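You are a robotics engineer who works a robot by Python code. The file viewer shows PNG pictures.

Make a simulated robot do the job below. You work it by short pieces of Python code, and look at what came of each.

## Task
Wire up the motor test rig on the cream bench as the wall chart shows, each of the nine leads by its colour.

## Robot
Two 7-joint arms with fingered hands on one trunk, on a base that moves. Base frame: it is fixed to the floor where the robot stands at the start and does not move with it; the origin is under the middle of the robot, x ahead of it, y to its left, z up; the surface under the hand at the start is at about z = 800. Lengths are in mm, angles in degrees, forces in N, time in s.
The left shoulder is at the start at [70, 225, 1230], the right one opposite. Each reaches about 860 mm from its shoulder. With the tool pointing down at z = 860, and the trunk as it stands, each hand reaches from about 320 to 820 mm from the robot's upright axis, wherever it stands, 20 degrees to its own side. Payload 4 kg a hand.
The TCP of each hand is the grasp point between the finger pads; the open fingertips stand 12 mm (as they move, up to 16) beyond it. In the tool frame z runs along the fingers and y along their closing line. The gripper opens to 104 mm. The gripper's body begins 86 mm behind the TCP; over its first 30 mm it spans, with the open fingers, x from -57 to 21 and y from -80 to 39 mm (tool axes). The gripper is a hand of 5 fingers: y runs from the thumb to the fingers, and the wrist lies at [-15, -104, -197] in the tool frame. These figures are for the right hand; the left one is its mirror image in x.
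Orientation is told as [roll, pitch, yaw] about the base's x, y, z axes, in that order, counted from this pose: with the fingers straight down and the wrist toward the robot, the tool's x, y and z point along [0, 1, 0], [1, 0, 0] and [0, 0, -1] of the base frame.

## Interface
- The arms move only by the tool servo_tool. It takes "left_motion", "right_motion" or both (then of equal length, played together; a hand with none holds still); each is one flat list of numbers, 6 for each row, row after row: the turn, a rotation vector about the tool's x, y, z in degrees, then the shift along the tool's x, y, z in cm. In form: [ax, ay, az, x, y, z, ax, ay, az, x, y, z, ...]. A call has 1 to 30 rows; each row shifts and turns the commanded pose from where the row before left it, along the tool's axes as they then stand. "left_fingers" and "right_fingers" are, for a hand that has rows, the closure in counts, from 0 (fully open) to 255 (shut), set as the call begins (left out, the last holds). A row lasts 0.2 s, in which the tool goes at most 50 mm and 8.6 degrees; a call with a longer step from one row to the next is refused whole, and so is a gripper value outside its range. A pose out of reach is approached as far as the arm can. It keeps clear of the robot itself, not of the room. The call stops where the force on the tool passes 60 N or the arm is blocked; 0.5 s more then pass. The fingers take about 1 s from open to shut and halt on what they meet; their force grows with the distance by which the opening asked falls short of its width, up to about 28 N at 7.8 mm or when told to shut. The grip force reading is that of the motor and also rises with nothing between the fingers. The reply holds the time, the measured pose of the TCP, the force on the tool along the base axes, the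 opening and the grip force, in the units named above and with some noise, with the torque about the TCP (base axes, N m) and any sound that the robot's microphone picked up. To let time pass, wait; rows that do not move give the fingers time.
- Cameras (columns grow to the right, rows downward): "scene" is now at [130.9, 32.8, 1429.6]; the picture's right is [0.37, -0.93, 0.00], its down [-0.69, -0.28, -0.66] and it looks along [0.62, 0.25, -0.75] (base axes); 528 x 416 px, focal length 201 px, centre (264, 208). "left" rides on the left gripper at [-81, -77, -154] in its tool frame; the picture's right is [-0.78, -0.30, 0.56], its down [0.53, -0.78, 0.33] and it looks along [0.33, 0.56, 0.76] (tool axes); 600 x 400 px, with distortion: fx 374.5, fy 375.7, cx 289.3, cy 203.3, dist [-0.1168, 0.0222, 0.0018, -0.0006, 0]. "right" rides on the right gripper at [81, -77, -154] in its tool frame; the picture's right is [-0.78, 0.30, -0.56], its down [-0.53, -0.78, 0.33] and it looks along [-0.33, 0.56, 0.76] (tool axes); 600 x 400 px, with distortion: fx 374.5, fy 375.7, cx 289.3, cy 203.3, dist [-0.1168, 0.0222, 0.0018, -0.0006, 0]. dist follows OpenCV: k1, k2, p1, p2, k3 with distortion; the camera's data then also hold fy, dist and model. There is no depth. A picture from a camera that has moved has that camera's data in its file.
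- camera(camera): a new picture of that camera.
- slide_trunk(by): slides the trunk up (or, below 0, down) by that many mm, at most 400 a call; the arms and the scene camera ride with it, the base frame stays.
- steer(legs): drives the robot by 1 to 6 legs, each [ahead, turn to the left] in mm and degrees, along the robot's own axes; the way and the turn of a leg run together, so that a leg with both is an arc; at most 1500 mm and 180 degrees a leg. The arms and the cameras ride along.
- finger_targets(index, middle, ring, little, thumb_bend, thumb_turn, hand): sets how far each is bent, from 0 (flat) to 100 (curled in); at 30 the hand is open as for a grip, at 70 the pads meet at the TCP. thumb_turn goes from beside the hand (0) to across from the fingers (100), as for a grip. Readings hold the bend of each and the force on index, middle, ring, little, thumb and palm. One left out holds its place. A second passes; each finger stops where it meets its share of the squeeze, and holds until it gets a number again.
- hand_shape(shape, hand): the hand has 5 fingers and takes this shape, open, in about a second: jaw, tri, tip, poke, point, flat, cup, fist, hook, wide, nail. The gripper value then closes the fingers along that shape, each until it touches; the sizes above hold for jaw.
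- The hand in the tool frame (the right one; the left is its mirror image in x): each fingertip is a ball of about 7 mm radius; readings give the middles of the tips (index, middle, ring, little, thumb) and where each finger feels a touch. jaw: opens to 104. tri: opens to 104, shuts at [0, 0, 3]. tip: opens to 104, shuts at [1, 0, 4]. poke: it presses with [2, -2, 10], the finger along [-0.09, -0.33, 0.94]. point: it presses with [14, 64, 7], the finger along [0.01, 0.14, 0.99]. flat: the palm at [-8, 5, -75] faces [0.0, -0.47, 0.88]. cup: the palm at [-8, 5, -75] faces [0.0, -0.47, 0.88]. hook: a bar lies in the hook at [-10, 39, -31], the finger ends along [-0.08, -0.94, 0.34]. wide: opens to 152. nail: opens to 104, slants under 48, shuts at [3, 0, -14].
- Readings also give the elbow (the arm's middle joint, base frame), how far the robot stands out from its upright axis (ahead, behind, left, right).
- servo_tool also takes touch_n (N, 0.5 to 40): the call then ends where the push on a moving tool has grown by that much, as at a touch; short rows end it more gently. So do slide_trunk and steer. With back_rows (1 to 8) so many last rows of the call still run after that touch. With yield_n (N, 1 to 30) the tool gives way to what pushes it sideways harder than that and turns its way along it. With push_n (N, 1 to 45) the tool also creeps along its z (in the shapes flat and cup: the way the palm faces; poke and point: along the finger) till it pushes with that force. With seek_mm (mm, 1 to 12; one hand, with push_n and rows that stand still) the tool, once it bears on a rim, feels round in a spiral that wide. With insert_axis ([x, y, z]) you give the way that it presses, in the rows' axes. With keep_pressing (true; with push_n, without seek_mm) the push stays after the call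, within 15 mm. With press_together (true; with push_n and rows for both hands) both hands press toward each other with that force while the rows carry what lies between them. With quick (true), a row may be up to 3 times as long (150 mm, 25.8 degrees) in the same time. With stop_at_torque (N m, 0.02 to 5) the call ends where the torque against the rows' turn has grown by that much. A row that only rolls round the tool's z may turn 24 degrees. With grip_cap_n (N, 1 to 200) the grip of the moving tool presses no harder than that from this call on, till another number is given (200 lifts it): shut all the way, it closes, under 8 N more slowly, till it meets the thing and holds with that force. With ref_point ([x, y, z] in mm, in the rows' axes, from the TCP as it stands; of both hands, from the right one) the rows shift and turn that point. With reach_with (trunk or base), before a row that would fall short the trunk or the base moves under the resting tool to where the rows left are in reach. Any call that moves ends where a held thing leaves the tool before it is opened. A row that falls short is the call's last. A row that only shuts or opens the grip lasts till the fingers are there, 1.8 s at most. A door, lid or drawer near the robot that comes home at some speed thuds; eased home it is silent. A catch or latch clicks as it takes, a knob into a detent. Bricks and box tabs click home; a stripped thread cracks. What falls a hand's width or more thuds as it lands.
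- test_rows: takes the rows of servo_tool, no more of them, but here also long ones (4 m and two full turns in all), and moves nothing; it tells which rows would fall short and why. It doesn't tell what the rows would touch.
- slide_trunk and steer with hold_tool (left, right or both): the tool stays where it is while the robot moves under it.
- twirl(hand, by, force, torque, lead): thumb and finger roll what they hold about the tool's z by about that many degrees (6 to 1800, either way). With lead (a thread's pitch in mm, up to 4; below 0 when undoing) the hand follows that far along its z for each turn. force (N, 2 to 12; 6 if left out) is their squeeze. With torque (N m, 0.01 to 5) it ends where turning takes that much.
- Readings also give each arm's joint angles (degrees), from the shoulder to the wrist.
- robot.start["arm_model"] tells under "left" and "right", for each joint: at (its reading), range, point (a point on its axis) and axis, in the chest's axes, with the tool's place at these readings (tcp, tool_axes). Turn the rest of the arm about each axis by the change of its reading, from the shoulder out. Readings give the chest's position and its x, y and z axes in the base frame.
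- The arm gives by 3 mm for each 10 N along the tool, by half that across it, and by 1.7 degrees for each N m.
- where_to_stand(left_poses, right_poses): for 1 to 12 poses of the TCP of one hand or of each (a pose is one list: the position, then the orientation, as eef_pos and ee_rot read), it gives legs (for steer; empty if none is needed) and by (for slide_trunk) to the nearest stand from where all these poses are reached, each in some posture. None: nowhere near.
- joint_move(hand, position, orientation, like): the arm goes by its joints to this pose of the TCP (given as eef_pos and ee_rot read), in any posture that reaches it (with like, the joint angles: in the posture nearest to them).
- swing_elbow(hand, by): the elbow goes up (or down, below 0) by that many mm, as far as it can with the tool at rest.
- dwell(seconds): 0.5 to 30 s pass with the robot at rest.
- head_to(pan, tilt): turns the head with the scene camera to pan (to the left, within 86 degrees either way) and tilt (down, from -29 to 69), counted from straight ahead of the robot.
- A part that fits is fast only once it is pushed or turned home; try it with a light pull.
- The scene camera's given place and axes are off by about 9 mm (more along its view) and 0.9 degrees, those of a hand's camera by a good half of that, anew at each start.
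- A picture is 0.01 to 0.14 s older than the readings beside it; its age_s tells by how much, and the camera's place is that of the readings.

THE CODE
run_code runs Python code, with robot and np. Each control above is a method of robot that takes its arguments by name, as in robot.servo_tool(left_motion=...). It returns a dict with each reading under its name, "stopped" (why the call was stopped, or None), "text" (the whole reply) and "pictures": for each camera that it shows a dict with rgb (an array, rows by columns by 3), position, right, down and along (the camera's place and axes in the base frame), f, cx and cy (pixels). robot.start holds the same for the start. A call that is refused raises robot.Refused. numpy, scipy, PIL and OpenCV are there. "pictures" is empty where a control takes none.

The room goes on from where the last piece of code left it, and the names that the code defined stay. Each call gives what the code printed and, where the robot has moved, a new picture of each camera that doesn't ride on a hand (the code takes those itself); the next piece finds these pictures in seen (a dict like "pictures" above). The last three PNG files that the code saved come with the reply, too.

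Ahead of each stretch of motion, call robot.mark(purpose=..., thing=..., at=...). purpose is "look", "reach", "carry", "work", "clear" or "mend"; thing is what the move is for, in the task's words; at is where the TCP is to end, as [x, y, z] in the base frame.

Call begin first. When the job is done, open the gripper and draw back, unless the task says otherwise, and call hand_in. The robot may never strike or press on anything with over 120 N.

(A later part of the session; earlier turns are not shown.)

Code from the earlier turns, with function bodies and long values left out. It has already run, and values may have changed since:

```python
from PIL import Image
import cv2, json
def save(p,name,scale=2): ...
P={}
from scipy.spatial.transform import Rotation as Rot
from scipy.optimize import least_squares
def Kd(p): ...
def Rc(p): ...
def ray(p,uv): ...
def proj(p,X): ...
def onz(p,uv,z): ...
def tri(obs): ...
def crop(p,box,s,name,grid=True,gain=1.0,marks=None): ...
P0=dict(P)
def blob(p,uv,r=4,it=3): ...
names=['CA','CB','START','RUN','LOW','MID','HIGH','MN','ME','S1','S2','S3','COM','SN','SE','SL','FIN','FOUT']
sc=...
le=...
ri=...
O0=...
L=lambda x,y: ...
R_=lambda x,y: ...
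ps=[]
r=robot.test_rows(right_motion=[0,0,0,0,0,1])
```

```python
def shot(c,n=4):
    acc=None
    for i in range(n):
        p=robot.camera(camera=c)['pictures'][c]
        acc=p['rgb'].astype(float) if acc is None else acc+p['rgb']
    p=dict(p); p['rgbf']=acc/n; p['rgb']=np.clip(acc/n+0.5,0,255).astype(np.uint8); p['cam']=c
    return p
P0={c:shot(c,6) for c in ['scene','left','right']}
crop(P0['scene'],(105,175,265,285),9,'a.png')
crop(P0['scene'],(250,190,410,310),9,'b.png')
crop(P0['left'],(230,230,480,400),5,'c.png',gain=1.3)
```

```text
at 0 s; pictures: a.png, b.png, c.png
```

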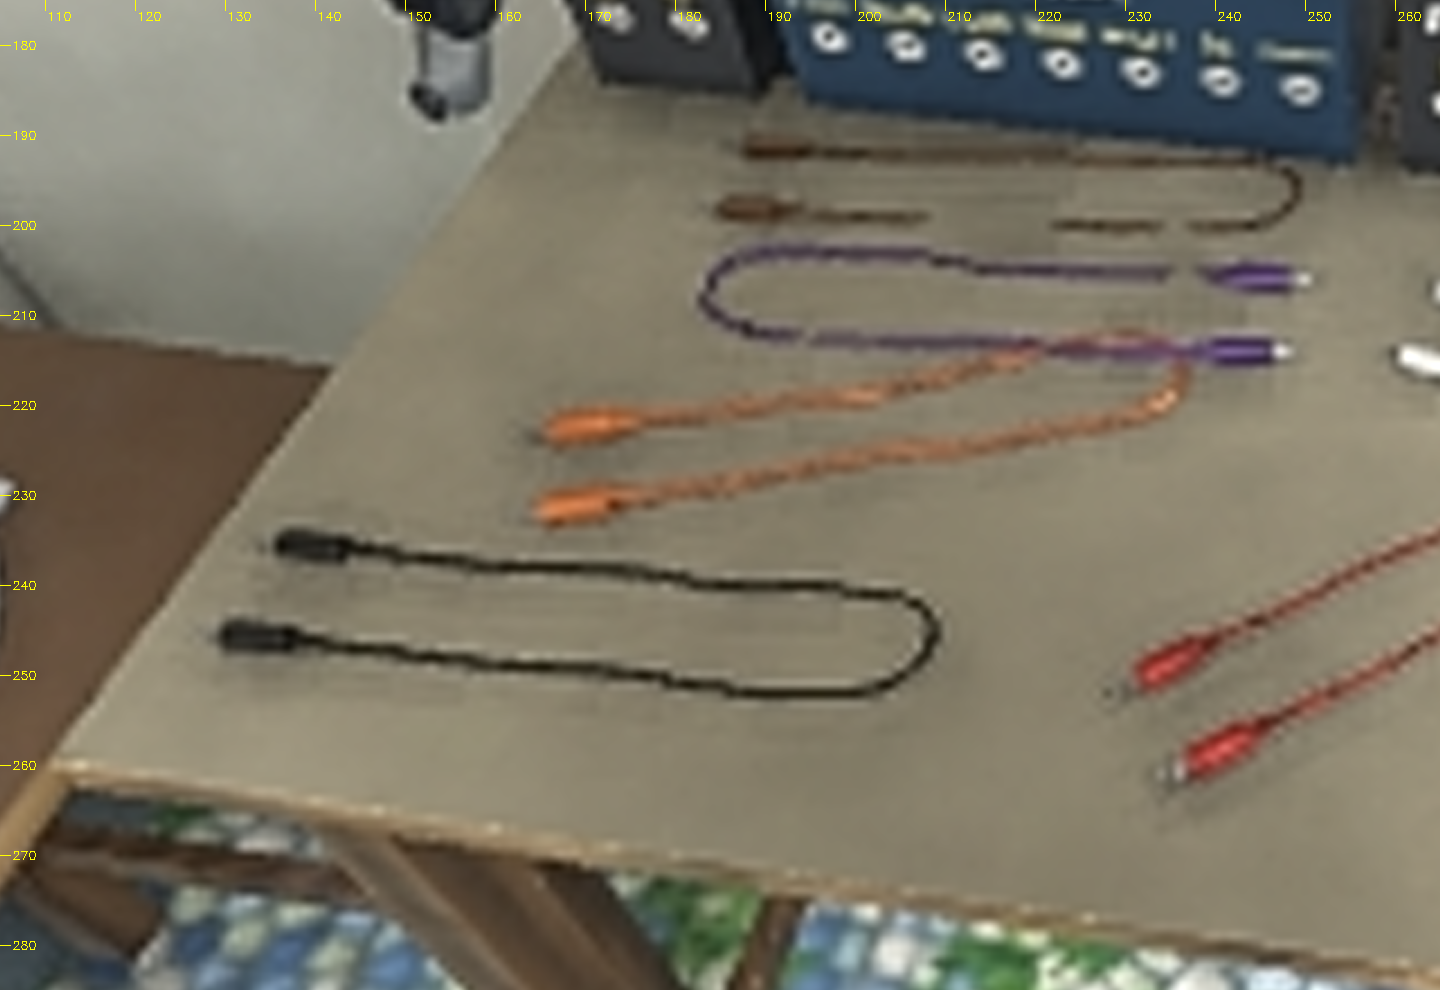

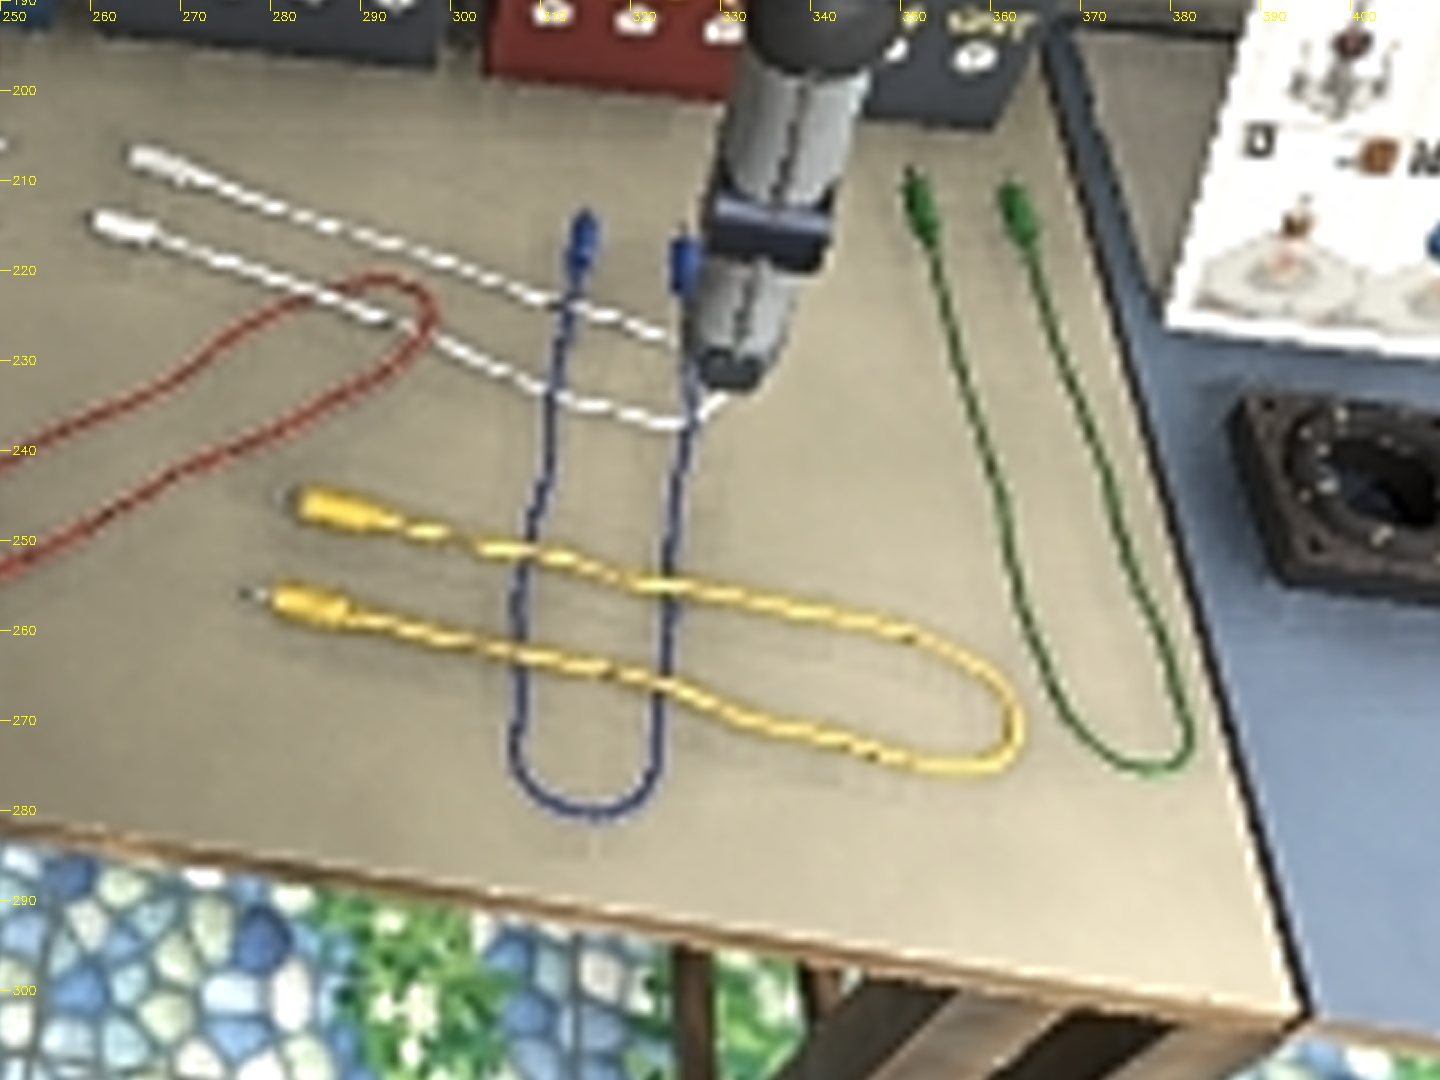

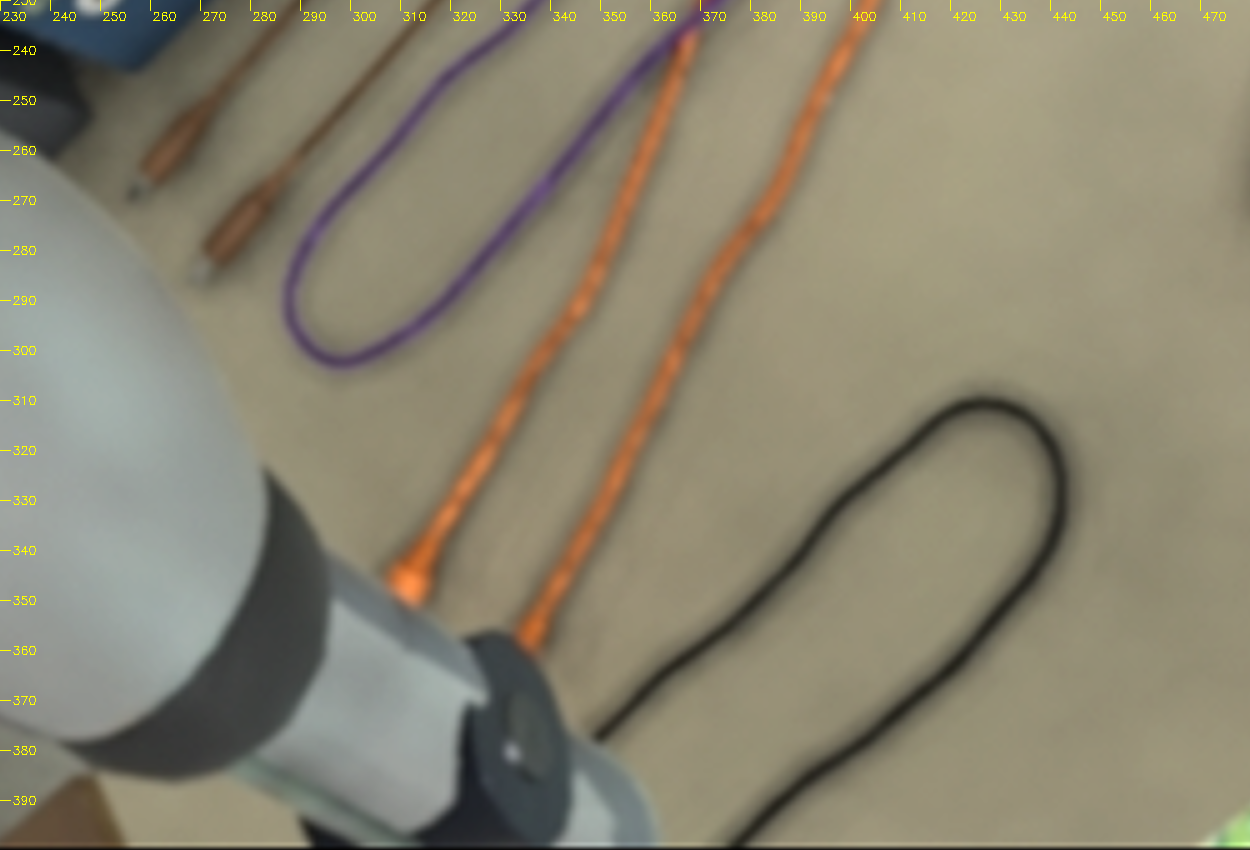

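```python
Sa=lambda x,y:(105+x/9,175+y/9); Sb=lambda x,y:(250+x/9,190+y/9)
La=lambda x,y:(200+x/4,y/4); Lb=lambda x,y:(380+x/4,y/4); Lc=lambda x,y:(230+x/5,230+y/5)
Ra=lambda x,y:(x/4,y/4); Rb=lambda x,y:(40+x/4,130+y/4)
# bench points: (height above bench, obs)
BP={'red1':(6.5,{'scene':Sa(1165,666),'left':Lb(447,1050)}),
'red2':(6.5,{'scene':Sa(1218,750),'left':Lb(598,1066)}),
'white1':(6.5,{'scene':Sb(160,159),'left':Lb(205,508),'right':Ra(348,390)}),
'white2':(6.5,{'scene':Sb(122,225),'left':Lb(262,583),'right':Ra(283,463)}),
'blue1':(6.5,{'scene':Sb(583,238),'left':Lb(600,165),'right':Rb(629,98)}),
'blue2':(6.5,{'scene':Sb(684,262),'left':Lb(696,85),'right':Rb(719,146)}),
'yellow1':(6.5,{'scene':Sb(333,509),'left':Lb(782,575),'right':Rb(284,344)}),
'yellow2':(6.5,{'scene':Sb(308,603),'right':Rb(224,450)}),
'green1':(6.5,{'scene':Sb(921,207),'right':Rb(938,143)}),
'purple1':(6.5,{'scene':Sa(1262,278),'left':La(746,685),'right':Ra(93,285)}),
'purple2':(6.5,{'scene':Sa(1241,351),'left':La(828,756),'right':Ra(42,378)}),
'brown1':(6.5,{'scene':Sa(771,149),'left':Lc(170,148)}),
'brown2':(6.5,{'scene':Sa(746,208),'left':Lc(234,231)}),
'x1':(4,{'scene':Sb(523,552),'right':Rb(476,427)}),
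'x2':(4,{'scene':Sb(668,586),'right':Rb(608,486)}),
'x3':(4,{'scene':Sb(520,656),'right':Rb(438,536)}),
'x4':(4,{'scene':Sb(665,685),'right':Rb(568,583)}),
'x5':(4,{'scene':Sb(568,305),'right':Rb(597,165),'left':Lb(679,211)}),
'x6':(4,{'scene':Sb(553,397),'right':Rb(551,256),'left':Lb(779,287)}),
'x7':(4,{'scene':Sb(420,332),'right':Rb(436,157),'left':Lb(614,371)}),
'swbl':(0,{'left':La(714,480),'right':Ra(322,198)}),
'swbr':(0,{'left':La(996,192),'right':Ra(694,375),'scene':Sb(434,66)}),
'mobr':(0,{'left':La(673,520),'right':Ra(262,170),'scene':Sa(1354,162)}),
'subl':(0,{'left':La(1035,153),'right':Ra(747,397),'scene':Sb(486,76)}),
}
boxes=[['CA','CB'],['START','RUN','LOW','MID','HIGH','MN','ME'],['S1','S2','S3','COM'],['SN','SE','SL'],['FIN','FOUT']]
def corr(p,c):
    q=dict(p); R=Rc(p); q['position']=np.array(p['position'])+R@c[:3]; R2=R@Rot.from_rotvec(np.radians(c[3:6])).as_matrix()
    q['right'],q['down'],q['along']=R2.T; return q
def sockets(s):
    th,u0,zs,pitch=s[:4]; U=np.array([np.cos(np.radians(th)),np.sin(np.radians(th)),0]);V=np.array([-U[1],U[0],0])
    out={}
    for b,v0 in zip(boxes,s[4:9]):
        for i,n in enumerate(b): out[n]=U*u0+V*(v0-i*pitch)+[0,0,zs]
    return out
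bk=list(BP)
def unpack(x): return {c:x[6*i:6*i+6] for i,c in enumerate(['scene','left','right'])},x[18:27],x[27],x[28:].reshape(-1,2)
def res(x):
    C,s,zb,xy=unpack(x); S=sockets(s); r=[]
    for c in C:
        q=corr(P0[c],C[c]); k=1 if c=='scene' else 0.55
        r+=list(C[c][:3]/(np.array([4,4,7])*k))+list(C[c][3:]/(0.52*k))
        ns=list(O0[c]); r+=list(((proj(q,np.array([S[n] for n in ns]))-np.array([O0[c][n] for n in ns]))/0.2).ravel())
        ii=[i for i,n in enumerate(bk) if c in BP[n][1]]
        r+=list(((proj(q,np.array([[*xy[i],zb+BP[bk[i]][0]] for i in ii]))-np.array([BP[bk[i]][1][c] for i in ii]))/0.6).ravel())
    return np.array(r)
x0=np.r_[np.zeros(18),14,750,870,38,480,380,80,-110,-250,825,np.array([onz(P0[list(BP[n][1])[0]],list(BP[n][1].values())[0],830)[:2] for n in bk]).ravel()]
sol=least_squares(res,x0,loss='soft_l1'); C0,s0,zb0,xy0=unpack(sol.x)
cov=np.linalg.inv(sol.jac.T@sol.jac); sd=np.sqrt(np.diag(cov))
print(C0,s0,zb0,np.sqrt(np.mean(sol.fun**2))); print(sd[:28])
SK=sockets(s0)
for n in names: print(n,SK[n])
for n,p in zip(bk,xy0): print(n,p)
```

```text
{'scene': array([-2.79,  0.04, -3.6 ,  0.13,  0.09, -0.25]), 'left': array([-0.37, -0.39, -2.05, -0.16, -0.15, -0.03]), 'right': array([-0.11,  0.27,  7.78, -0.18,  0.15,  0.01])} [  13.46  752.84  864.96   38.39  497.45  388.22   86.69  -99.6  -247.28] 819.796619218734 0.45561797128053316
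[ 3.12  3.33  4.43  0.27  0.21  0.17  2.11  2.    4.1   0.22  0.22  0.18  1.99  1.98  3.88  0.25  0.2   0.19  0.23 10.77 11.8   0.83  8.87  6.73
  3.2   5.59  8.54 12.51]
CA [616.34 659.05 864.96]
CB [625.28 621.71 864.96]
START [641.77 552.83 864.96]
RUN [650.71 515.49 864.96]
LOW [659.65 478.15 864.96]
MID [668.58 440.81 864.96]
HIGH [677.52 403.48 864.96]
MN [686.46 366.14 864.96]
ME [695.4  328.8  864.96]
S1 [711.97 259.58 864.96]
S2 [720.91 222.24 864.96]
S3 [729.85 184.9  864.96]
COM [738.79 147.56 864.96]
SN [755.34  78.41 864.96]
SE [764.28  41.07 864.96]
SL [773.22   3.73 864.96]
FIN [789.72 -65.21 864.96]
FOUT [ 798.66 -102.55  864.96]
red1 [419.02 258.63]
red2 [394.   224.66]
white1 [634.28 222.35]
white2 [593.28 222.04]
blue1 [661.46  36.87]
blue2 [666.55  -6.27]
yellow1 [494.3   94.48]
yellow2 [452.13  91.61]
green1 [738.66 -97.06]
purple1 [611.83 312.57]
purple2 [568.76 300.52]
brown1 [598.46 566.74]
brown2 [558.7  552.47]
x1 [504.99  22.36]
x2 [511.09 -31.28]
x3 [462.92  14.83]
x4 [470.94 -34.71]
x5 [627.09  32.03]
x6 [580.42  29.38]
x7 [589.12  86.27]
swbl [707.54 282.23]
swbr [744.87 124.47]
mobr [702.19 305.51]
subl [750.89 101.82]
at 0 s; pictures: none, as the robot has not moved
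```

```python
TH=s0[0]
def setframe(th):
    global TH,U,V
    TH=th; U=np.array([np.cos(np.radians(th)),np.sin(np.radians(th)),0]);V=np.array([-U[1],U[0],0])
setframe(TH)
Z=np.array([0,0,1.])
def B(u,v,z): return U*u+V*v+Z*z
def toB(X): X=np.array(X,float); return np.stack([X@U,X@V,X@Z],-1)
def ortho(q,z,u=(330,860),v=(-360,620),s=1.5,gain=1.0,name=None,grid=50):
    us=np.arange(u[1],u[0],-1/s); vs=np.arange(v[1],v[0],-1/s)
    UU,VV=np.meshgrid(us,vs,indexing='ij')
    X=UU[...,None]*U+VV[...,None]*V+Z*z
    Xc=(X-q['position'])@Rc(q); K,d=Kd(q)
    x=Xc[...,0]/Xc[...,2];y=Xc[...,1]/Xc[...,2];r2=x*x+y*y
    f=1+d[0]*r2+d[1]*r2*r2
    xd=x*f+2*d[2]*x*y+d[3]*(r2+2*x*x); yd=y*f+d[2]*(r2+2*y*y)+2*d[3]*x*y
    mx=(K[0,0]*xd+K[0,2]).astype(np.float32);my=(K[1,1]*yd+K[1,2]).astype(np.float32)
    mx[Xc[...,2]<=0]=-99
    out=cv2.remap(np.clip(q['rgb']*float(gain),0,255).astype(np.uint8),mx,my,cv2.INTER_CUBIC)
    if grid:
        for a in range(int(np.ceil(u[0]/grid))*grid,int(u[1]),grid):
            yy=int((u[1]-a)*s); cv2.line(out,(0,yy),(12,yy),(255,255,0),1); cv2.putText(out,str(a),(14,yy+4),0,0.4,(255,255,0),1)
            for b in range(int(np.ceil(v[0]/grid))*grid,int(v[1]),grid): cv2.circle(out,(int((v[1]-b)*s),yy),1,(0,255,255),-1)
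        for b in range(int(np.ceil(v[0]/grid))*grid,int(v[1]),grid):
            xx=int((v[1]-b)*s); cv2.line(out,(xx,0),(xx,12),(255,255,0),1); cv2.putText(out,str(b),(xx+2,22),0,0.4,(255,255,0),1)
    if name: Image.fromarray(out).save(name)
    return out
ortho(corr(P0['scene'],C0['scene']),zb0+4,name='a.png')
AM=robot.start['arm_model']
R0=np.array([[0,1,0],[1,0,0],[0,0,-1.]]).T
def rpy2R(r): return Rot.from_euler('xyz',r,degrees=True).as_matrix()@R0
def R2rpy(R): return Rot.from_matrix(R@R0.T).as_euler('xyz',degrees=True)
def rodr(a,t):
    Kk=np.array([[0,-a[2],a[1]],[a[2],0,-a[0]],[-a[1],a[0],0]]); return np.eye(3)+np.sin(t)*Kk+(1-np.cos(t))*Kk@Kk
ARM={}
for h in AM:
    m=AM[h]; ax=np.array(m['axis']); ax/=np.linalg.norm(ax,axis=1)[:,None]
    ARM[h]=dict(at=np.array(m['at']),rng=np.array(m['range']),pt=np.array(m['point']),ax=ax,tcp=np.array(m['tcp']),R=np.array(m['tool_axes']).T)
def fk(h,q):
    m=ARM[h]; R=np.eye(3); t=np.zeros(3); pts=[];axs=[]
    for i in range(7):
        pts.append(R@m['pt'][i]+t); axs.append(R@m['ax'][i])
        Ri=rodr(m['ax'][i],np.radians(q[i]-m['at'][i])); t=t+R@(m['pt'][i]-Ri@m['pt'][i]); R=R@Ri
    return R@m['tcp']+t,R@m['R'],np.array(pts),np.array(axs)
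for h in ARM:
    p,R,pts,axs=fk(h,ARM[h]['at']); print(h,np.linalg.norm(pts[3]-pts[1]),np.linalg.norm(pts[5]-pts[3]),(pts[5]-p)@R,(pts[6]-p)@R,axs[6]@R)
    p,R,pts,axs=fk(h,[0,0,0,0,0,0,0]); print(p,R,pts,axs)
```

```text
left 330.6112672006204 310.65886435123656 [  15.01 -104.46 -197.22] [  15.01  -71.36 -153.32] [ 0.  -0.6 -0.8]
[  34.67  209.92 -860.3 ] [[ 0.   0.8 -0.6]
 [ 1.   0.   0. ]
 [ 0.  -0.6 -0.8]] [[  69.8   154.8     0.1 ]
 [  69.79  224.8     0.1 ]
 [  69.83  224.84  -98.88]
 [  89.87  224.92 -329.9 ]
 [  69.89  224.9  -429.07]
 [  69.89  224.9  -639.92]
 [  69.91  224.91 -694.9 ]] [[ 0. -1. -0.]
 [ 1. -0.  0.]
 [-0. -0.  1.]
 [-0. -1. -0.]
 [-0. -0.  1.]
 [-0. -1. -0.]
 [-0. -0.  1.]]
right 330.6197060067654 310.69047297913727 [ -14.97 -104.4  -197.3 ] [ -14.98  -71.3  -153.3 ] [0.  0.6 0.8]
[  34.51 -209.99 -860.33] [[ 0.   0.8 -0.6]
 [ 1.   0.   0. ]
 [ 0.  -0.6 -0.8]] [[  69.8  -155.2     0.1 ]
 [  69.72 -225.2     0.13]
 [  69.78 -225.19  -98.88]
 [  89.77 -225.13 -329.89]
 [  69.76 -225.1  -429.11]
 [  69.83 -224.98 -639.93]
 [  69.83 -225.01 -694.99]] [[ 0. -1. -0.]
 [-1. -0. -0.]
 [ 0.  0. -1.]
 [ 0. -1. -0.]
 [ 0.  0. -1.]
 [-0. -1. -0.]
 [ 0.  0. -1.]]
at 0 s; pictures: a.png
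```

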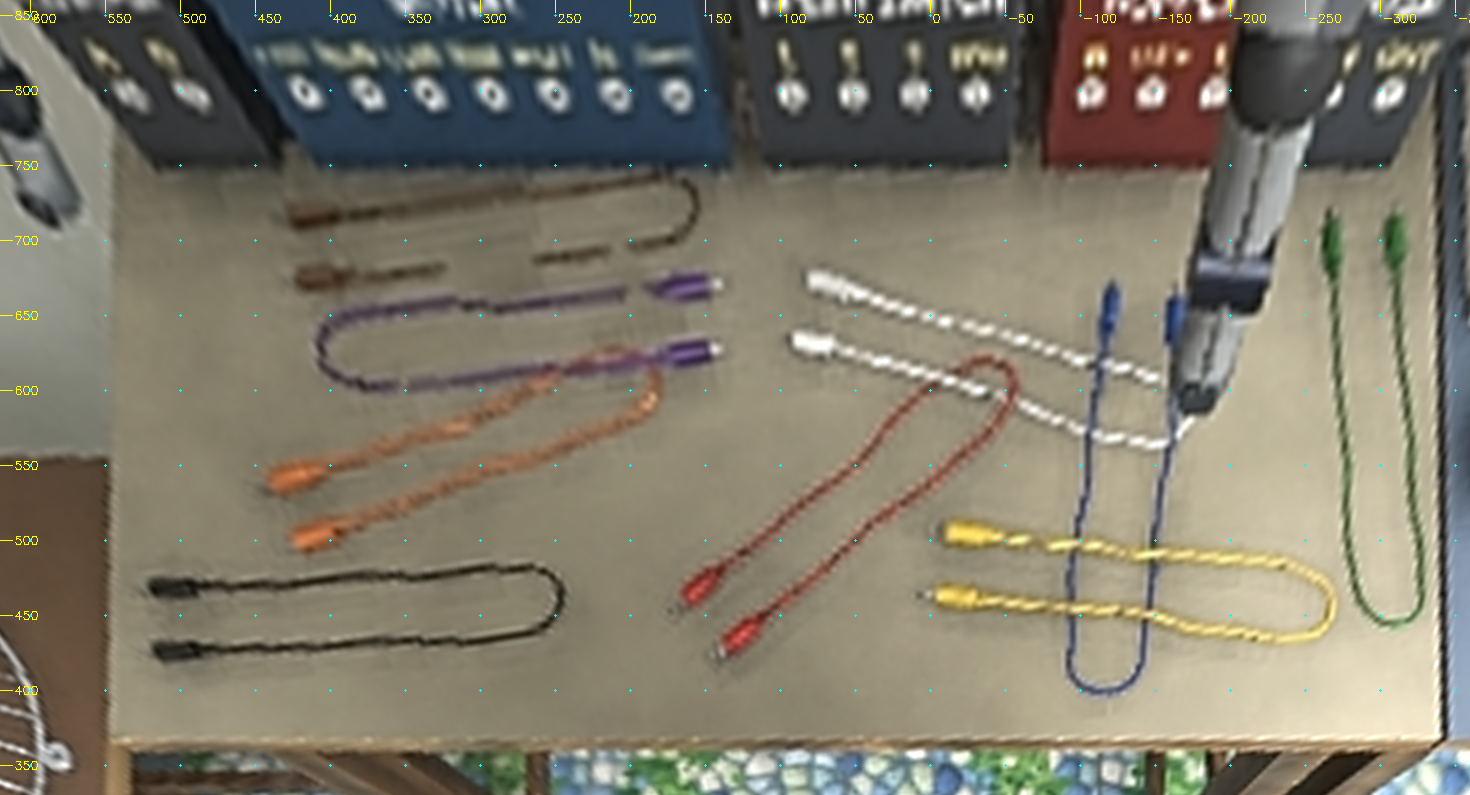

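```python
def toolR(h,head,tilt,roll=0,pitch=0):
    # plug axis heading (bench frame, deg); fingers lean toward the pin by tilt; roll about the plug axis
    a=np.radians(head); f=np.cos(a)*U+np.sin(a)*V; t=np.radians(tilt)
    z=np.sin(t)*f-np.cos(t)*Z; xx=np.cos(t)*f+np.sin(t)*Z
    x=xx if h=='right' else -xx
    y=np.cross(z,x); R=np.array([x,y,z]).T
    if roll: R=rodr(f,np.radians(roll if h=='right' else -roll))@R
    return R
def ik(h,p,R,q0,ez=None,it=80):
    q=np.array(q0,float); m=ARM[h]
    for i in range(it):
        pp,RR,pts,axs=fk(h,q)
        e=np.r_[(p-pp)/300,Rot.from_matrix(R@RR.T).as_rotvec()]
        J=np.r_[np.cross(axs,pp-pts).T/300,axs.T]
        Ji=J.T@np.linalg.inv(J@J.T+1e-3*np.eye(6))
        dq=Ji@e
        mid=m['rng'].mean(1); half=(m['rng'][:,1]-m['rng'][:,0])/2
        g=-((q-mid)/half)**5*0.15
        if ez is not None:
            Je=np.cross(axs,pts[3]-pts).T; Je[:,3:]=0; g=g+Je[2]*(ez-pts[3][2])/300/300*0.3
        if i<it-10: dq+=(np.eye(7)-np.linalg.pinv(J)@J)@g
        dq*=min(1,0.25/np.abs(dq).max()) if np.abs(dq).max()>0 else 1
        q=np.clip(q+np.degrees(dq),m['rng'][:,0]+2,m['rng'][:,1]-2)
    pp,RR,pts,axs=fk(h,q)
    return q,np.linalg.norm(p-pp),np.degrees(Rot.from_matrix(R@RR.T).magnitude()),pts
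def chestT(stand):
    u,v,hd,zc=stand; return B(u,v,zc),rodr(Z,np.radians(TH+hd))
PL={'brown1':(714,412,96),'brown2':(672,407,96),'purple1':(668,162,-84),'purple2':(623,160,-84),'orange1':(541,427,107),'orange2':(501,412,107),'black1':(468,505,92),'black2':(426,503,92),'red1':(468,154,137),'red2':(436,127,137),'white1':(669,69,75),'white2':(629,78,75),'yellow1':(503,-23,85),'yellow2':(461,-16,85),'blue1':(652,-118,-3),'blue2':(647,-161,-3),'green1':(696,-266,2),'green2':(698,-309,2)}
def survey(stand,tilt=30,roll=0):
    c,Rb_=chestT(stand)
    for h,items in [('right',['brown2','orange1','black2','red2','white1','yellow2','blue1','green2','FOUT','SN','S1','MN','LOW','RUN','CA']),('left',['purple1','CB','START','CA','MN','blue1'])]:
        for n in items:
            if n in PL: p=B(*PL[n][:2],zb0+7); R=toolR(h,PL[n][2],tilt)
            else: p=SK[n]-U*14; R=toolR(h,0,tilt,roll)
            q,ep,er,pts=ik(h,Rb_.T@(p-c),Rb_.T@R,ARM[h]['at'])
            print(h,n.ljust(8),np.round(q).astype(int),'err %.0f %.0f'%(ep,er),'elbow',np.round(pts[3]).astype(int),'wrist',np.round(pts[5]).astype(int))
survey((90,280,15,1200))
```

```text
right brown2   [  59   32  -85   94 -154   47  -81] err 0 0 elbow [ 319 -384 -149] wrist [ 474 -122 -210]
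right orange1  [  47   33  -80  112 -162   56  -85] err 2 1 elbow [ 284 -387 -193] wrist [ 373  -90 -210]
right black2   [  82   -3 -125  113 -159   80  -17] err 0 0 elbow [ 393 -190  -58] wrist [ 255   43 -210]
right red2     [  29   89  -75  125  -67   17 -170] err 23 33 elbow [  88 -555  -21] wrist [ 271 -389 -209]
right white1   [  14   75  -44  111 -156   34  -80] err 0 0 elbow [ 108 -540  -93] wrist [ 358 -398 -210]
right yellow2  [  95  124 -141  128 -135   11 -125] err 0 0 elbow [-103 -505  -31] wrist [ 145 -451 -210]
right blue1    [  59   78  -95  110 -152   84  -10] err 0 0 elbow [ 146 -543  -47] wrist [ 366 -396 -210]
right green2   [  49   86  -85   81 -147   48  -32] err 0 0 elbow [ 103 -553  -27] wrist [ 350 -599 -210]
right FOUT     [  60   82  -87   80 -143   56  -39] err 0 0 elbow [ 125 -550  -31] wrist [ 400 -585 -172]
right SN       [  74   70 -100   98 -145   81  -21] err 0 0 elbow [ 195 -529  -41] wrist [ 448 -405 -172]
right S1       [  87   43 -117   96 -131   93   -1] err 0 0 elbow [ 324 -436  -22] wrist [ 496 -225 -172]
right MN       [  89   24 -120   86 -120   94    4] err 0 0 elbow [ 378 -344  -15] wrist [ 524 -119 -172]
right LOW      [  87    5 -119   66 -114   96    2] err 0 0 elbow [ 399 -236  -29] wrist [ 554   -8 -172]
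right RUN      [  84   -2 -117   57 -114   96   -1] err 0 0 elbow [ 397 -198  -41] wrist [ 564   29 -172]
right CA       [  76  -18 -110   18 -123   97  -15] err 129 9 elbow [ 366 -104  -82] wrist [ 614   61 -172]
left purple1  [ 52 -10 -77  66  22 -50  81] err 0 0 elbow [ 325  150 -197] wrist [ 442 -137 -210]
left CB       [ 48 -10 -48  59 -18 -95 126] err 0 0 elbow [ 319  151 -204] wrist [ 538  -67 -172]
left START    [ 54 -18 -58  48 -10 -96 135] err 0 0 elbow [ 326  107 -173] wrist [ 520 -135 -172]
left CA       [ 46  -7 -44  62 -19 -93 122] err 0 0 elbow [ 316  172 -214] wrist [ 548  -30 -172]
left MN       [  63  -21  -78   29   11 -101  152] err 255 20 elbow [ 340   88 -133] wrist [ 545 -132 -208]
left blue1    [  46  -21  -85   13    1 -109  161] err 679 49 elbow [ 289   88 -206] wrist [ 486  -67 -389]
at 0 s; pictures: none, as the robot has not moved
```

```python
def aik(h,p,R,sw,br):
    # analytic IK in chest frame (mirror left to right). sw: elbow swivel, 0 = down, + = outward
    if h=='left':
        M=np.diag([1,-1,1.]); p=M@p; R=M@R@np.diag([-1,1,1.])
    S=np.array([69.8,-225.1,0.1]); W=p+R@np.array([-15,-104.4,-197.3]); d=W-S; D=np.linalg.norm(d); n=d/D
    l1=np.hypot(330,20); l2=np.hypot(310,20)
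    c=(D*D-l1*l1-l2*l2)/(2*l1*l2)
    if abs(c)>1: return None
    q4=np.arccos(c)+np.arctan2(20,330)+np.arctan2(20,310)
    q4b=np.arccos(c)-np.arctan2(20,330)-np.arctan2(20,310)
    Ry=lambda t:rodr(np.array([0,-1.,0]),t); Rz=lambda t:rodr(np.array([0,0,-1.]),t)
    e0=np.array([20,0,-330.])
    w0=e0+Ry(q4)@np.array([-20,0,-310.])
    if abs(np.linalg.norm(w0)-D)>0.5: q4=q4b; w0=e0+Ry(q4)@np.array([-20,0,-310.])
    n0=w0/np.linalg.norm(w0); a0=np.cross(np.array([0,-1.,0]),n0)*-1
    dn=-Z+n*(n@Z); dn/=np.linalg.norm(dn); out=np.cross(dn,n)*-1
    if out[1]*n[0]>0: out=-out
    a=np.cos(np.radians(sw))*dn+np.sin(np.radians(sw))*out
    R3=np.array([n,a,np.cross(n,a)]).T@np.array([n0,a0,np.cross(n0,a0)])
    e=Rot.from_matrix(R3).as_euler('YXZ'); q1,q2,q3=-e
    Rt0=np.array([[0,0.8,-0.6],[1,0,0],[0,-0.6,-0.8]])
    Rw=(R3@Ry(q4)).T@R@Rt0.T
    e=Rot.from_matrix(Rw).as_euler('ZYZ'); q5,q6,q7=-np.degrees(e)
    if np.sign(q6)!=br: q5,q6,q7=q5+180,-q6,q7+180
    wr=lambda t:(t+180)%360-180
    q=np.array([*np.degrees([q1,q2,q3,q4]),wr(q5),q6,wr(q7)])
    E=S+R3@e0
    if h=='left': E=E*[1,-1,1];W=W*[1,-1,1]
    return q,E,W
rg=ARM['right']['rng']
def margin(q): return np.min(np.minimum(q-rg[:,0],rg[:,1]-q))
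for h in ARM:
    p,R,pts,_=fk(h,ARM[h]['at'])
    best=min([(np.abs(aik(h,p,R,sw,np.sign(ARM[h]['at'][5]))[0]-ARM[h]['at']).max(),sw) for sw in range(-30,170)]); print(h,best)
def survey2(stand,tilt=30,roll=0,items=None):
    c,Rb_=chestT(stand)
    for h,it in items or [('right',['brown2','orange1','black2','red2','white1','yellow2','blue1','green2','FOUT','SN','S1','MN','LOW','RUN','CA']),('left',['purple1','CB','START','CA','MN'])]:
        for n in it:
            if n in PL: p=B(*PL[n][:2],zb0+7); R=toolR(h,PL[n][2],tilt)
            else: p=SK[n]-U*14; R=toolR(h,0,tilt,roll)
            s=''
            for br in (1,-1):
                s+=' | '
                for sw in range(0,131,10):
                    o=aik(h,Rb_.T@(p-c),Rb_.T@R,sw,br)
                    s+=' . ' if o is None or margin(o[0])<0 else '%2d '%margin(o[0])
            print(h[0],n.ljust(8),s)
print('            |  '+' '.join('%2d'%(i//10) for i in range(0,131,10)))
survey2((90,280,15,1200)); print(); survey2((90,250,15,1300))
```

```text
left (np.float64(0.31144537967001185), 57)
right (np.float64(0.10668002843569013), 103)
            |   0  1  2  3  4  5  6  7  8  9 10 11 12 13
r brown2    |  .  .  .  1  3  6  7  9  9  9  8  7  4  .  | 18 25 31 37 43 47 50 50 50 49 38 27 17  8 
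r orange1   |  .  .  .  .  0  0  1  1  0  .  .  .  .  .  | 21 28 32 32 32 32 32 32 32 32 31 22 13  5 
r black2    |  8  5  1  .  .  .  .  .  .  .  3  7 10  6  | 20 24 28 29 28 27 27 27 28 21 12  4  .  . 
r red2      |  .  3 12 14 11  8  6  5  4  4  5  9  .  .  |  .  3 12 18 18 18 18 18 18 18 18 18  .  . 
r white1    |  4 12 14 17 18 19 19 18 15 11  5  .  .  .  | 25 32 33 33 33 33 33 33 33 33 33 33  9  . 
r yellow2   | 10  9  4  .  .  .  .  1  5  0  .  .  .  .  | 10 14 16 16 16 16 16 13  6  0  .  .  .  . 
r blue1     | 14 10  5  0  .  .  .  .  .  2  7 12 10  .  | 25 30 27 24 22 21 21 21 23 15  7  0  .  . 
r green2    |  .  .  .  .  .  .  .  1  4  8 11 14 17  .  | 44 48 49 49 49 50 51 53 52 45 37 30 22  . 
r FOUT      |  2  .  .  .  .  .  .  3  8 13 17 21 11  .  | 45 43 42 42 42 43 44 46 48 43 37 30 11  . 
r SN        | 15  9  3  .  .  .  .  .  4 10 16 21 11  .  | 31 27 24 22 21 21 21 23 25 22 15  8  2  . 
r S1        | 18 13  9  3  .  .  .  1  8 12 17 22 17  6  | 18 13  9  6  4  3  4  5  8  4  .  .  .  . 
r MN        | 12  7  3  0  .  .  .  1  4  8 13 19 20 11  | 12  7  3  0  .  .  .  1  4  .  .  .  .  1 
r LOW       |  7  6  2  0  .  .  .  2  4  8 12 17 22 13  |  7  6  2  0  .  .  0  2  2  .  .  .  .  . 
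r RUN       |  4  7  4  1  .  .  .  4  6  9 13 17 19 14  |  4  7  4  2  1  1  2  4  2  .  .  .  .  . 
r CA        |  .  .  .  .  .  .  .  .  .  .  .  .  .  .  |  .  .  .  .  .  .  .  .  .  .  .  .  .  . 
l purple1   |  .  .  .  .  0  4  8 12 13 12 11  8  5  2  |  .  2  5  8 11 12 13 14 13 12 11  8  5  2 
l CB        |  1  5  9  1  .  .  .  3 12 20 19 17 15 12  |  1  5  9 12 15 17 19 20 20 17 13 10  7  5 
l START     |  .  .  0  1  .  .  .  4  9  8  7  6  4  1  |  .  .  0  3  5  7  8  9  9  8  7  6  4  1 
l CA        |  4  9  9  1  .  .  .  2 11 19 25 23 20 14  |  4  9 13 16 20 19 20 21 23 18 14 10  7  5 
l MN        |  .  .  .  .  .  .  .  .  .  .  .  .  .  .  |  .  .  .  .  .  .  .  .  .  .  .  .  .  . 

r brown2    |  .  .  .  .  .  .  .  .  .  .  .  .  .  .  | 17 23 28 32 36 40 42 44 44 44 35 26 16  7 
r orange1   |  .  .  .  .  .  .  .  .  .  .  .  .  .  .  | 21 27 32 37 41 44 46 47 46 37 28 19 10  1 
r black2    | 13 10  6  2  .  .  .  .  .  .  .  1  4  .  | 19 22 25 27 28 28 27 25 22 17  9  2  .  . 
r red2      | 14 20 27 25 21 18 15 12 10  9  9 12 29 20  | 14 20 27 32 32 32 32 32 32 32 32 32 32 20 
r white1    |  0  8 11 12 11 10  7  4  .  .  .  .  .  2  | 22 29 36 43 46 46 46 46 46 46 46 34 18  4 
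r yellow2   |  4  8 12 11  6  1  .  .  2 12 10  .  7  7  |  4  8 12 18 24 27 22 19 15 12 10  8  7  7 
r blue1     | 20 16 11  6  1  .  .  .  .  .  0  5 10 13  | 23 30 37 35 33 31 30 22 15  7  0  .  .  5 
r green2    |  2  .  .  .  .  .  .  .  .  .  0  4  6  9  | 39 43 47 52 57 61 58 50 43 35 28 20 13  5 
r FOUT      |  7  2  .  .  .  .  .  .  .  3  7 11 15 19  | 40 45 50 53 53 52 53 48 41 35 28 21 15  8 
r SN        | 19 14  8  2  .  .  .  .  .  3  9 14 20 10  | 28 34 36 33 32 30 30 28 21 14  8  1  .  . 
r S1        | 21 20 13  5  .  .  .  .  5 13 21 28 19  9  | 21 24 20 17 15 14 14 12  5  .  .  .  .  3 
r MN        | 15 18 12  3  .  .  .  2 11 18 22 26 19 10  | 15 18 15 13 11 11 11  6  0  .  .  .  .  1 
r LOW       |  4  8 10  0  .  .  .  6 16 18 17 16 14  9  |  4  8 10 13 15 12  8  5  2  .  .  .  .  . 
r RUN       |  .  0  2  .  .  .  .  6  6  6  5  4  3  2  |  .  0  2  3  4  5  5  6  6  5  4  3  2  2 
r CA        |  .  .  .  .  .  .  .  .  .  .  .  .  .  .  |  .  .  .  .  .  .  .  .  .  .  .  .  .  . 
l purple1   |  .  .  .  .  .  1  4  6  9 10 10  8  5  2  |  1  5  7 10 11 13 13 13 13 12 10  8  5  2 
l CB        |  4  7 10  3  .  .  .  .  7 15 17 15 13  8  |  4  7 10 12 15 16 18 18 18 16 13 10  8  6 
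l START     |  .  .  0  2  .  .  .  0  6  5  4  3  1  .  |  .  .  0  2  4  5  5  6  6  5  4  3  1  . 
l CA        |  7 10 11  3  .  .  .  .  5 14 22 20 18  9  |  7 10 14 17 19 21 23 23 21 17 14 11  8  5 
l MN        |  .  .  .  .  .  .  .  .  .  .  .  .  .  .  |  .  .  .  .  .  .  .  .  .  .  .  .  .  .
at 0 s; pictures: none, as the robot has not moved
```

```python
robot.mark(purpose='look',thing='the floor left of the robot',at=[374,5,1209])
r=robot.head_to(pan=86,tilt=38); print(r['text'])
P1=shot('scene',3); save(P1,'a.png',2)
```

```text
time: 1.7
left_eef_pos: [379.7, 346.1, 1168.9]
left_ee_rot: [0.1, 0.0, 0.0]
left_ft_force: [-0.2, -0.6, 0.9]
left_ft_torque: [-0.02, 0.03, -0.02]
left_finger_gap: 103.6
left_grip_force: 0.2
left_shape: jaw
left_bend: [30.0, 30.0, 30.0, 30.0, 30.0, 97.0]
left_finger forces: [0.0, 0.0, 0.0, 0.0, 0.0, 0.1]
left_fingertips: [[-6.4, 57.9, 3.5], [10.9, 59.6, 4.3], [27.7, 59.9, -0.4], [42.7, 57.2, -19.0], [0.9, -59.6, 1.7]]
left_joint angles: [26.0, 76.1, 14.6, 135.1, 82.5, -101.8, 41.2]
left_elbow: [120.5, 545.7, 1172.7]
right_eef_pos: [374.4, 4.9, 1209.2]
right_ee_rot: [0.0, 0.0, 0.0]
right_ft_force: [0.2, 0.2, -0.3]
right_ft_torque: [0.01, -0.03, -0.04]
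right_finger_gap: 103.3
right_grip_force: 0.1
right_shape: jaw
right_bend: [30.0, 30.0, 30.0, 30.0, 30.0, 97.0]
right_finger forces: [0.1, 0.0, 0.0, 0.0, 0.0, 0.0]
right_fingertips: [[5.6, 58.3, 3.3], [-11.0, 59.3, 4.6], [-28.8, 59.3, -0.1], [-43.2, 57.7, -19.0], [0.3, -59.5, 1.7]]
right_joint angles: [117.3, 17.9, -76.9, 122.8, -92.5, 103.4, -76.5]
right_elbow: [351.9, -310.0, 1381.9]
trunk travel left (down, up): [-725.0, 215.0]
robot x, y, heading: [3.3, 1.1, 0.2]
stands out: [457.0, 270.0, 623.0, 375.0]
chest position: [0.1, -0.6, 1230.0]
chest axes: [[1.0, 0.0, -0.0001], [0.0, 1.0, -0.0002], [0.0001, 0.0002, 1.0]]
head pan, tilt: [86.0, 37.9]
at 2 s; pictures: scene, a.png
```

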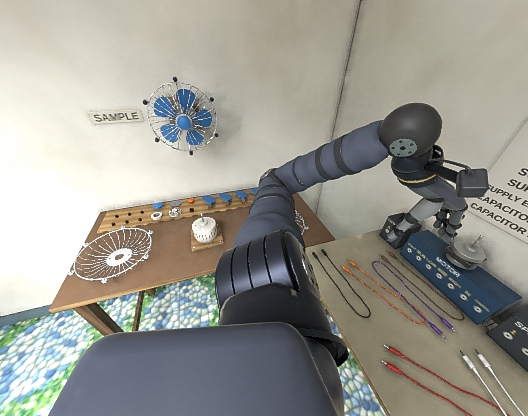

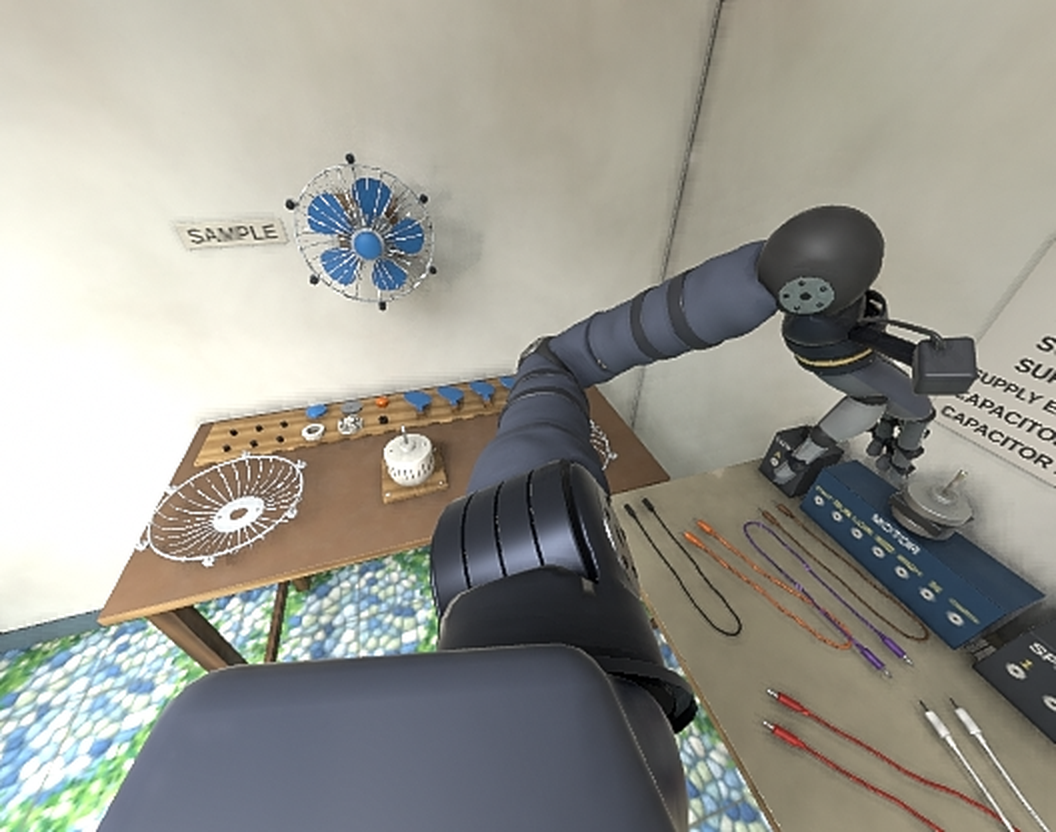

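```python
q=corr(P1,C0['scene']); q0=corr(P0['scene'],C0['scene'])
# table corner near bench in both views (approx), fan guard hub
for z in (720,760,800):
    print(z,'front edge',toB(onz(q,[(50,311),(215,269)],z)),'back edge',toB(onz(q,[(100,212),(252,188)],z)),'right end',toB(onz(q,[(334,241)],z)),'view0',toB(onz(q0,[(142,215.5),(111,261),(30,203)],z)))
for vv in (950,1050,1150):
    d=ray(q,(184,122)); print(toB(q['position']+d*(vv-q['position']@V)/(d@V)))
```

```text
720 front edge [[-544.44  628.51  720.  ]
 [  33.39  631.86  720.  ]] back edge [[-550.44 1213.94  720.  ]
 [ 346.85 1207.98  720.  ]] right end [[606.54 621.93 720.  ]] view0 [[ 628.99  641.22  720.  ]
 [ 401.48  634.31  720.  ]
 [ 618.56 1215.63  720.  ]]
760 front edge [[-510.46  598.32  760.  ]
 [  35.64  601.49  760.  ]] back edge [[-516.14 1151.61  760.  ]
 [ 331.89 1145.98  760.  ]] right end [[577.32 592.1  760.  ]] view0 [[ 601.09  605.42  760.  ]
 [ 386.35  598.9   760.  ]
 [ 591.24 1147.57  760.  ]]
800 front edge [[-476.49  568.14  800.  ]
 [  37.89  571.12  800.  ]] back edge [[-481.83 1089.28  800.  ]
 [ 316.93 1083.98  800.  ]] right end [[548.1  562.28 800.  ]] view0 [[ 573.18  569.63  800.  ]
 [ 371.22  563.5   800.  ]
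 [ 563.92 1079.52  800.  ]]
[  25.25  950.   1233.41]
[  19.61 1050.   1208.71]
[  13.97 1150.   1184.02]
at 2 s; pictures: none, as the robot has not moved
```

```python
tgt=B(85,245,0); hd=np.degrees(np.arctan2(tgt[1],tgt[0])); dist=np.linalg.norm(tgt)
Rz_=rodr(Z,np.radians(TH+18))
robot.mark(purpose='reach',thing='brown lead',at=[float(x) for x in tgt+Rz_@np.array([374,5,1209.])])
r=robot.steer(legs=[[0,float(hd)],[float(dist),0],[0,float(TH+18-hd)]]); print(r['stopped'])
r=robot.head_to(pan=-22,tilt=48); print(r['text'])
LAST=r
P2={c:shot(c,4) for c in ['scene','left','right']}
for c in P2: save(P2[c],c+'.png',3 if c=='scene' else 2)
```

```text
None
time: 11.9
left_eef_pos: [177.6, 751.5, 1168.0]
left_ee_rot: [0.0, 0.0, 31.1]
left_ft_force: [0.7, 0.0, -0.4]
left_ft_torque: [0.03, -0.02, -0.01]
left_finger_gap: 103.9
left_grip_force: 0.1
left_shape: jaw
left_bend: [30.0, 30.0, 30.0, 30.0, 30.0, 97.0]
left_finger forces: [0.0, 0.0, 0.0, 0.0, 0.0, 0.1]
left_fingertips: [[-6.4, 57.9, 3.5], [10.9, 59.6, 4.3], [27.7, 59.9, -0.4], [42.7, 57.2, -19.0], [0.9, -59.6, 1.7]]
left_joint angles: [26.0, 76.2, 14.4, 135.1, 82.5, -101.7, 41.3]
left_elbow: [-149.7, 790.7, 1171.4]
right_eef_pos: [345.8, 455.5, 1209.2]
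right_ee_rot: [0.1, 0.0, 31.2]
right_ft_force: [-0.8, 0.1, 0.3]
right_ft_torque: [0.03, 0.0, -0.03]
right_finger_gap: 103.3
right_grip_force: 0.1
right_shape: jaw
right_bend: [30.0, 30.0, 30.0, 30.0, 30.0, 97.0]
right_finger forces: [0.0, 0.0, 0.1, 0.1, 0.0, 0.0]
right_fingertips: [[5.6, 58.3, 3.3], [-11.0, 59.3, 4.6], [-28.8, 59.3, -0.1], [-43.2, 57.7, -19.0], [0.3, -59.5, 1.7]]
right_joint angles: [117.2, 18.0, -76.9, 122.9, -92.5, 103.4, -76.4]
right_elbow: [489.6, 176.0, 1378.0]
trunk travel left (down, up): [-725.0, 215.0]
robot x, y, heading: [29.3, 258.9, 30.9]
stands out: [457.0, 270.0, 623.0, 375.0]
chest position: [30.2, 258.4, 1228.9]
chest axes: [[0.8564, 0.5164, -0.0001], [-0.5164, 0.8564, -0.0002], [0.0, 0.0002, 1.0]]
head pan, tilt: [-21.9, 48.0]
at 12 s; pictures: scene, scene.png, left.png, right.png
```

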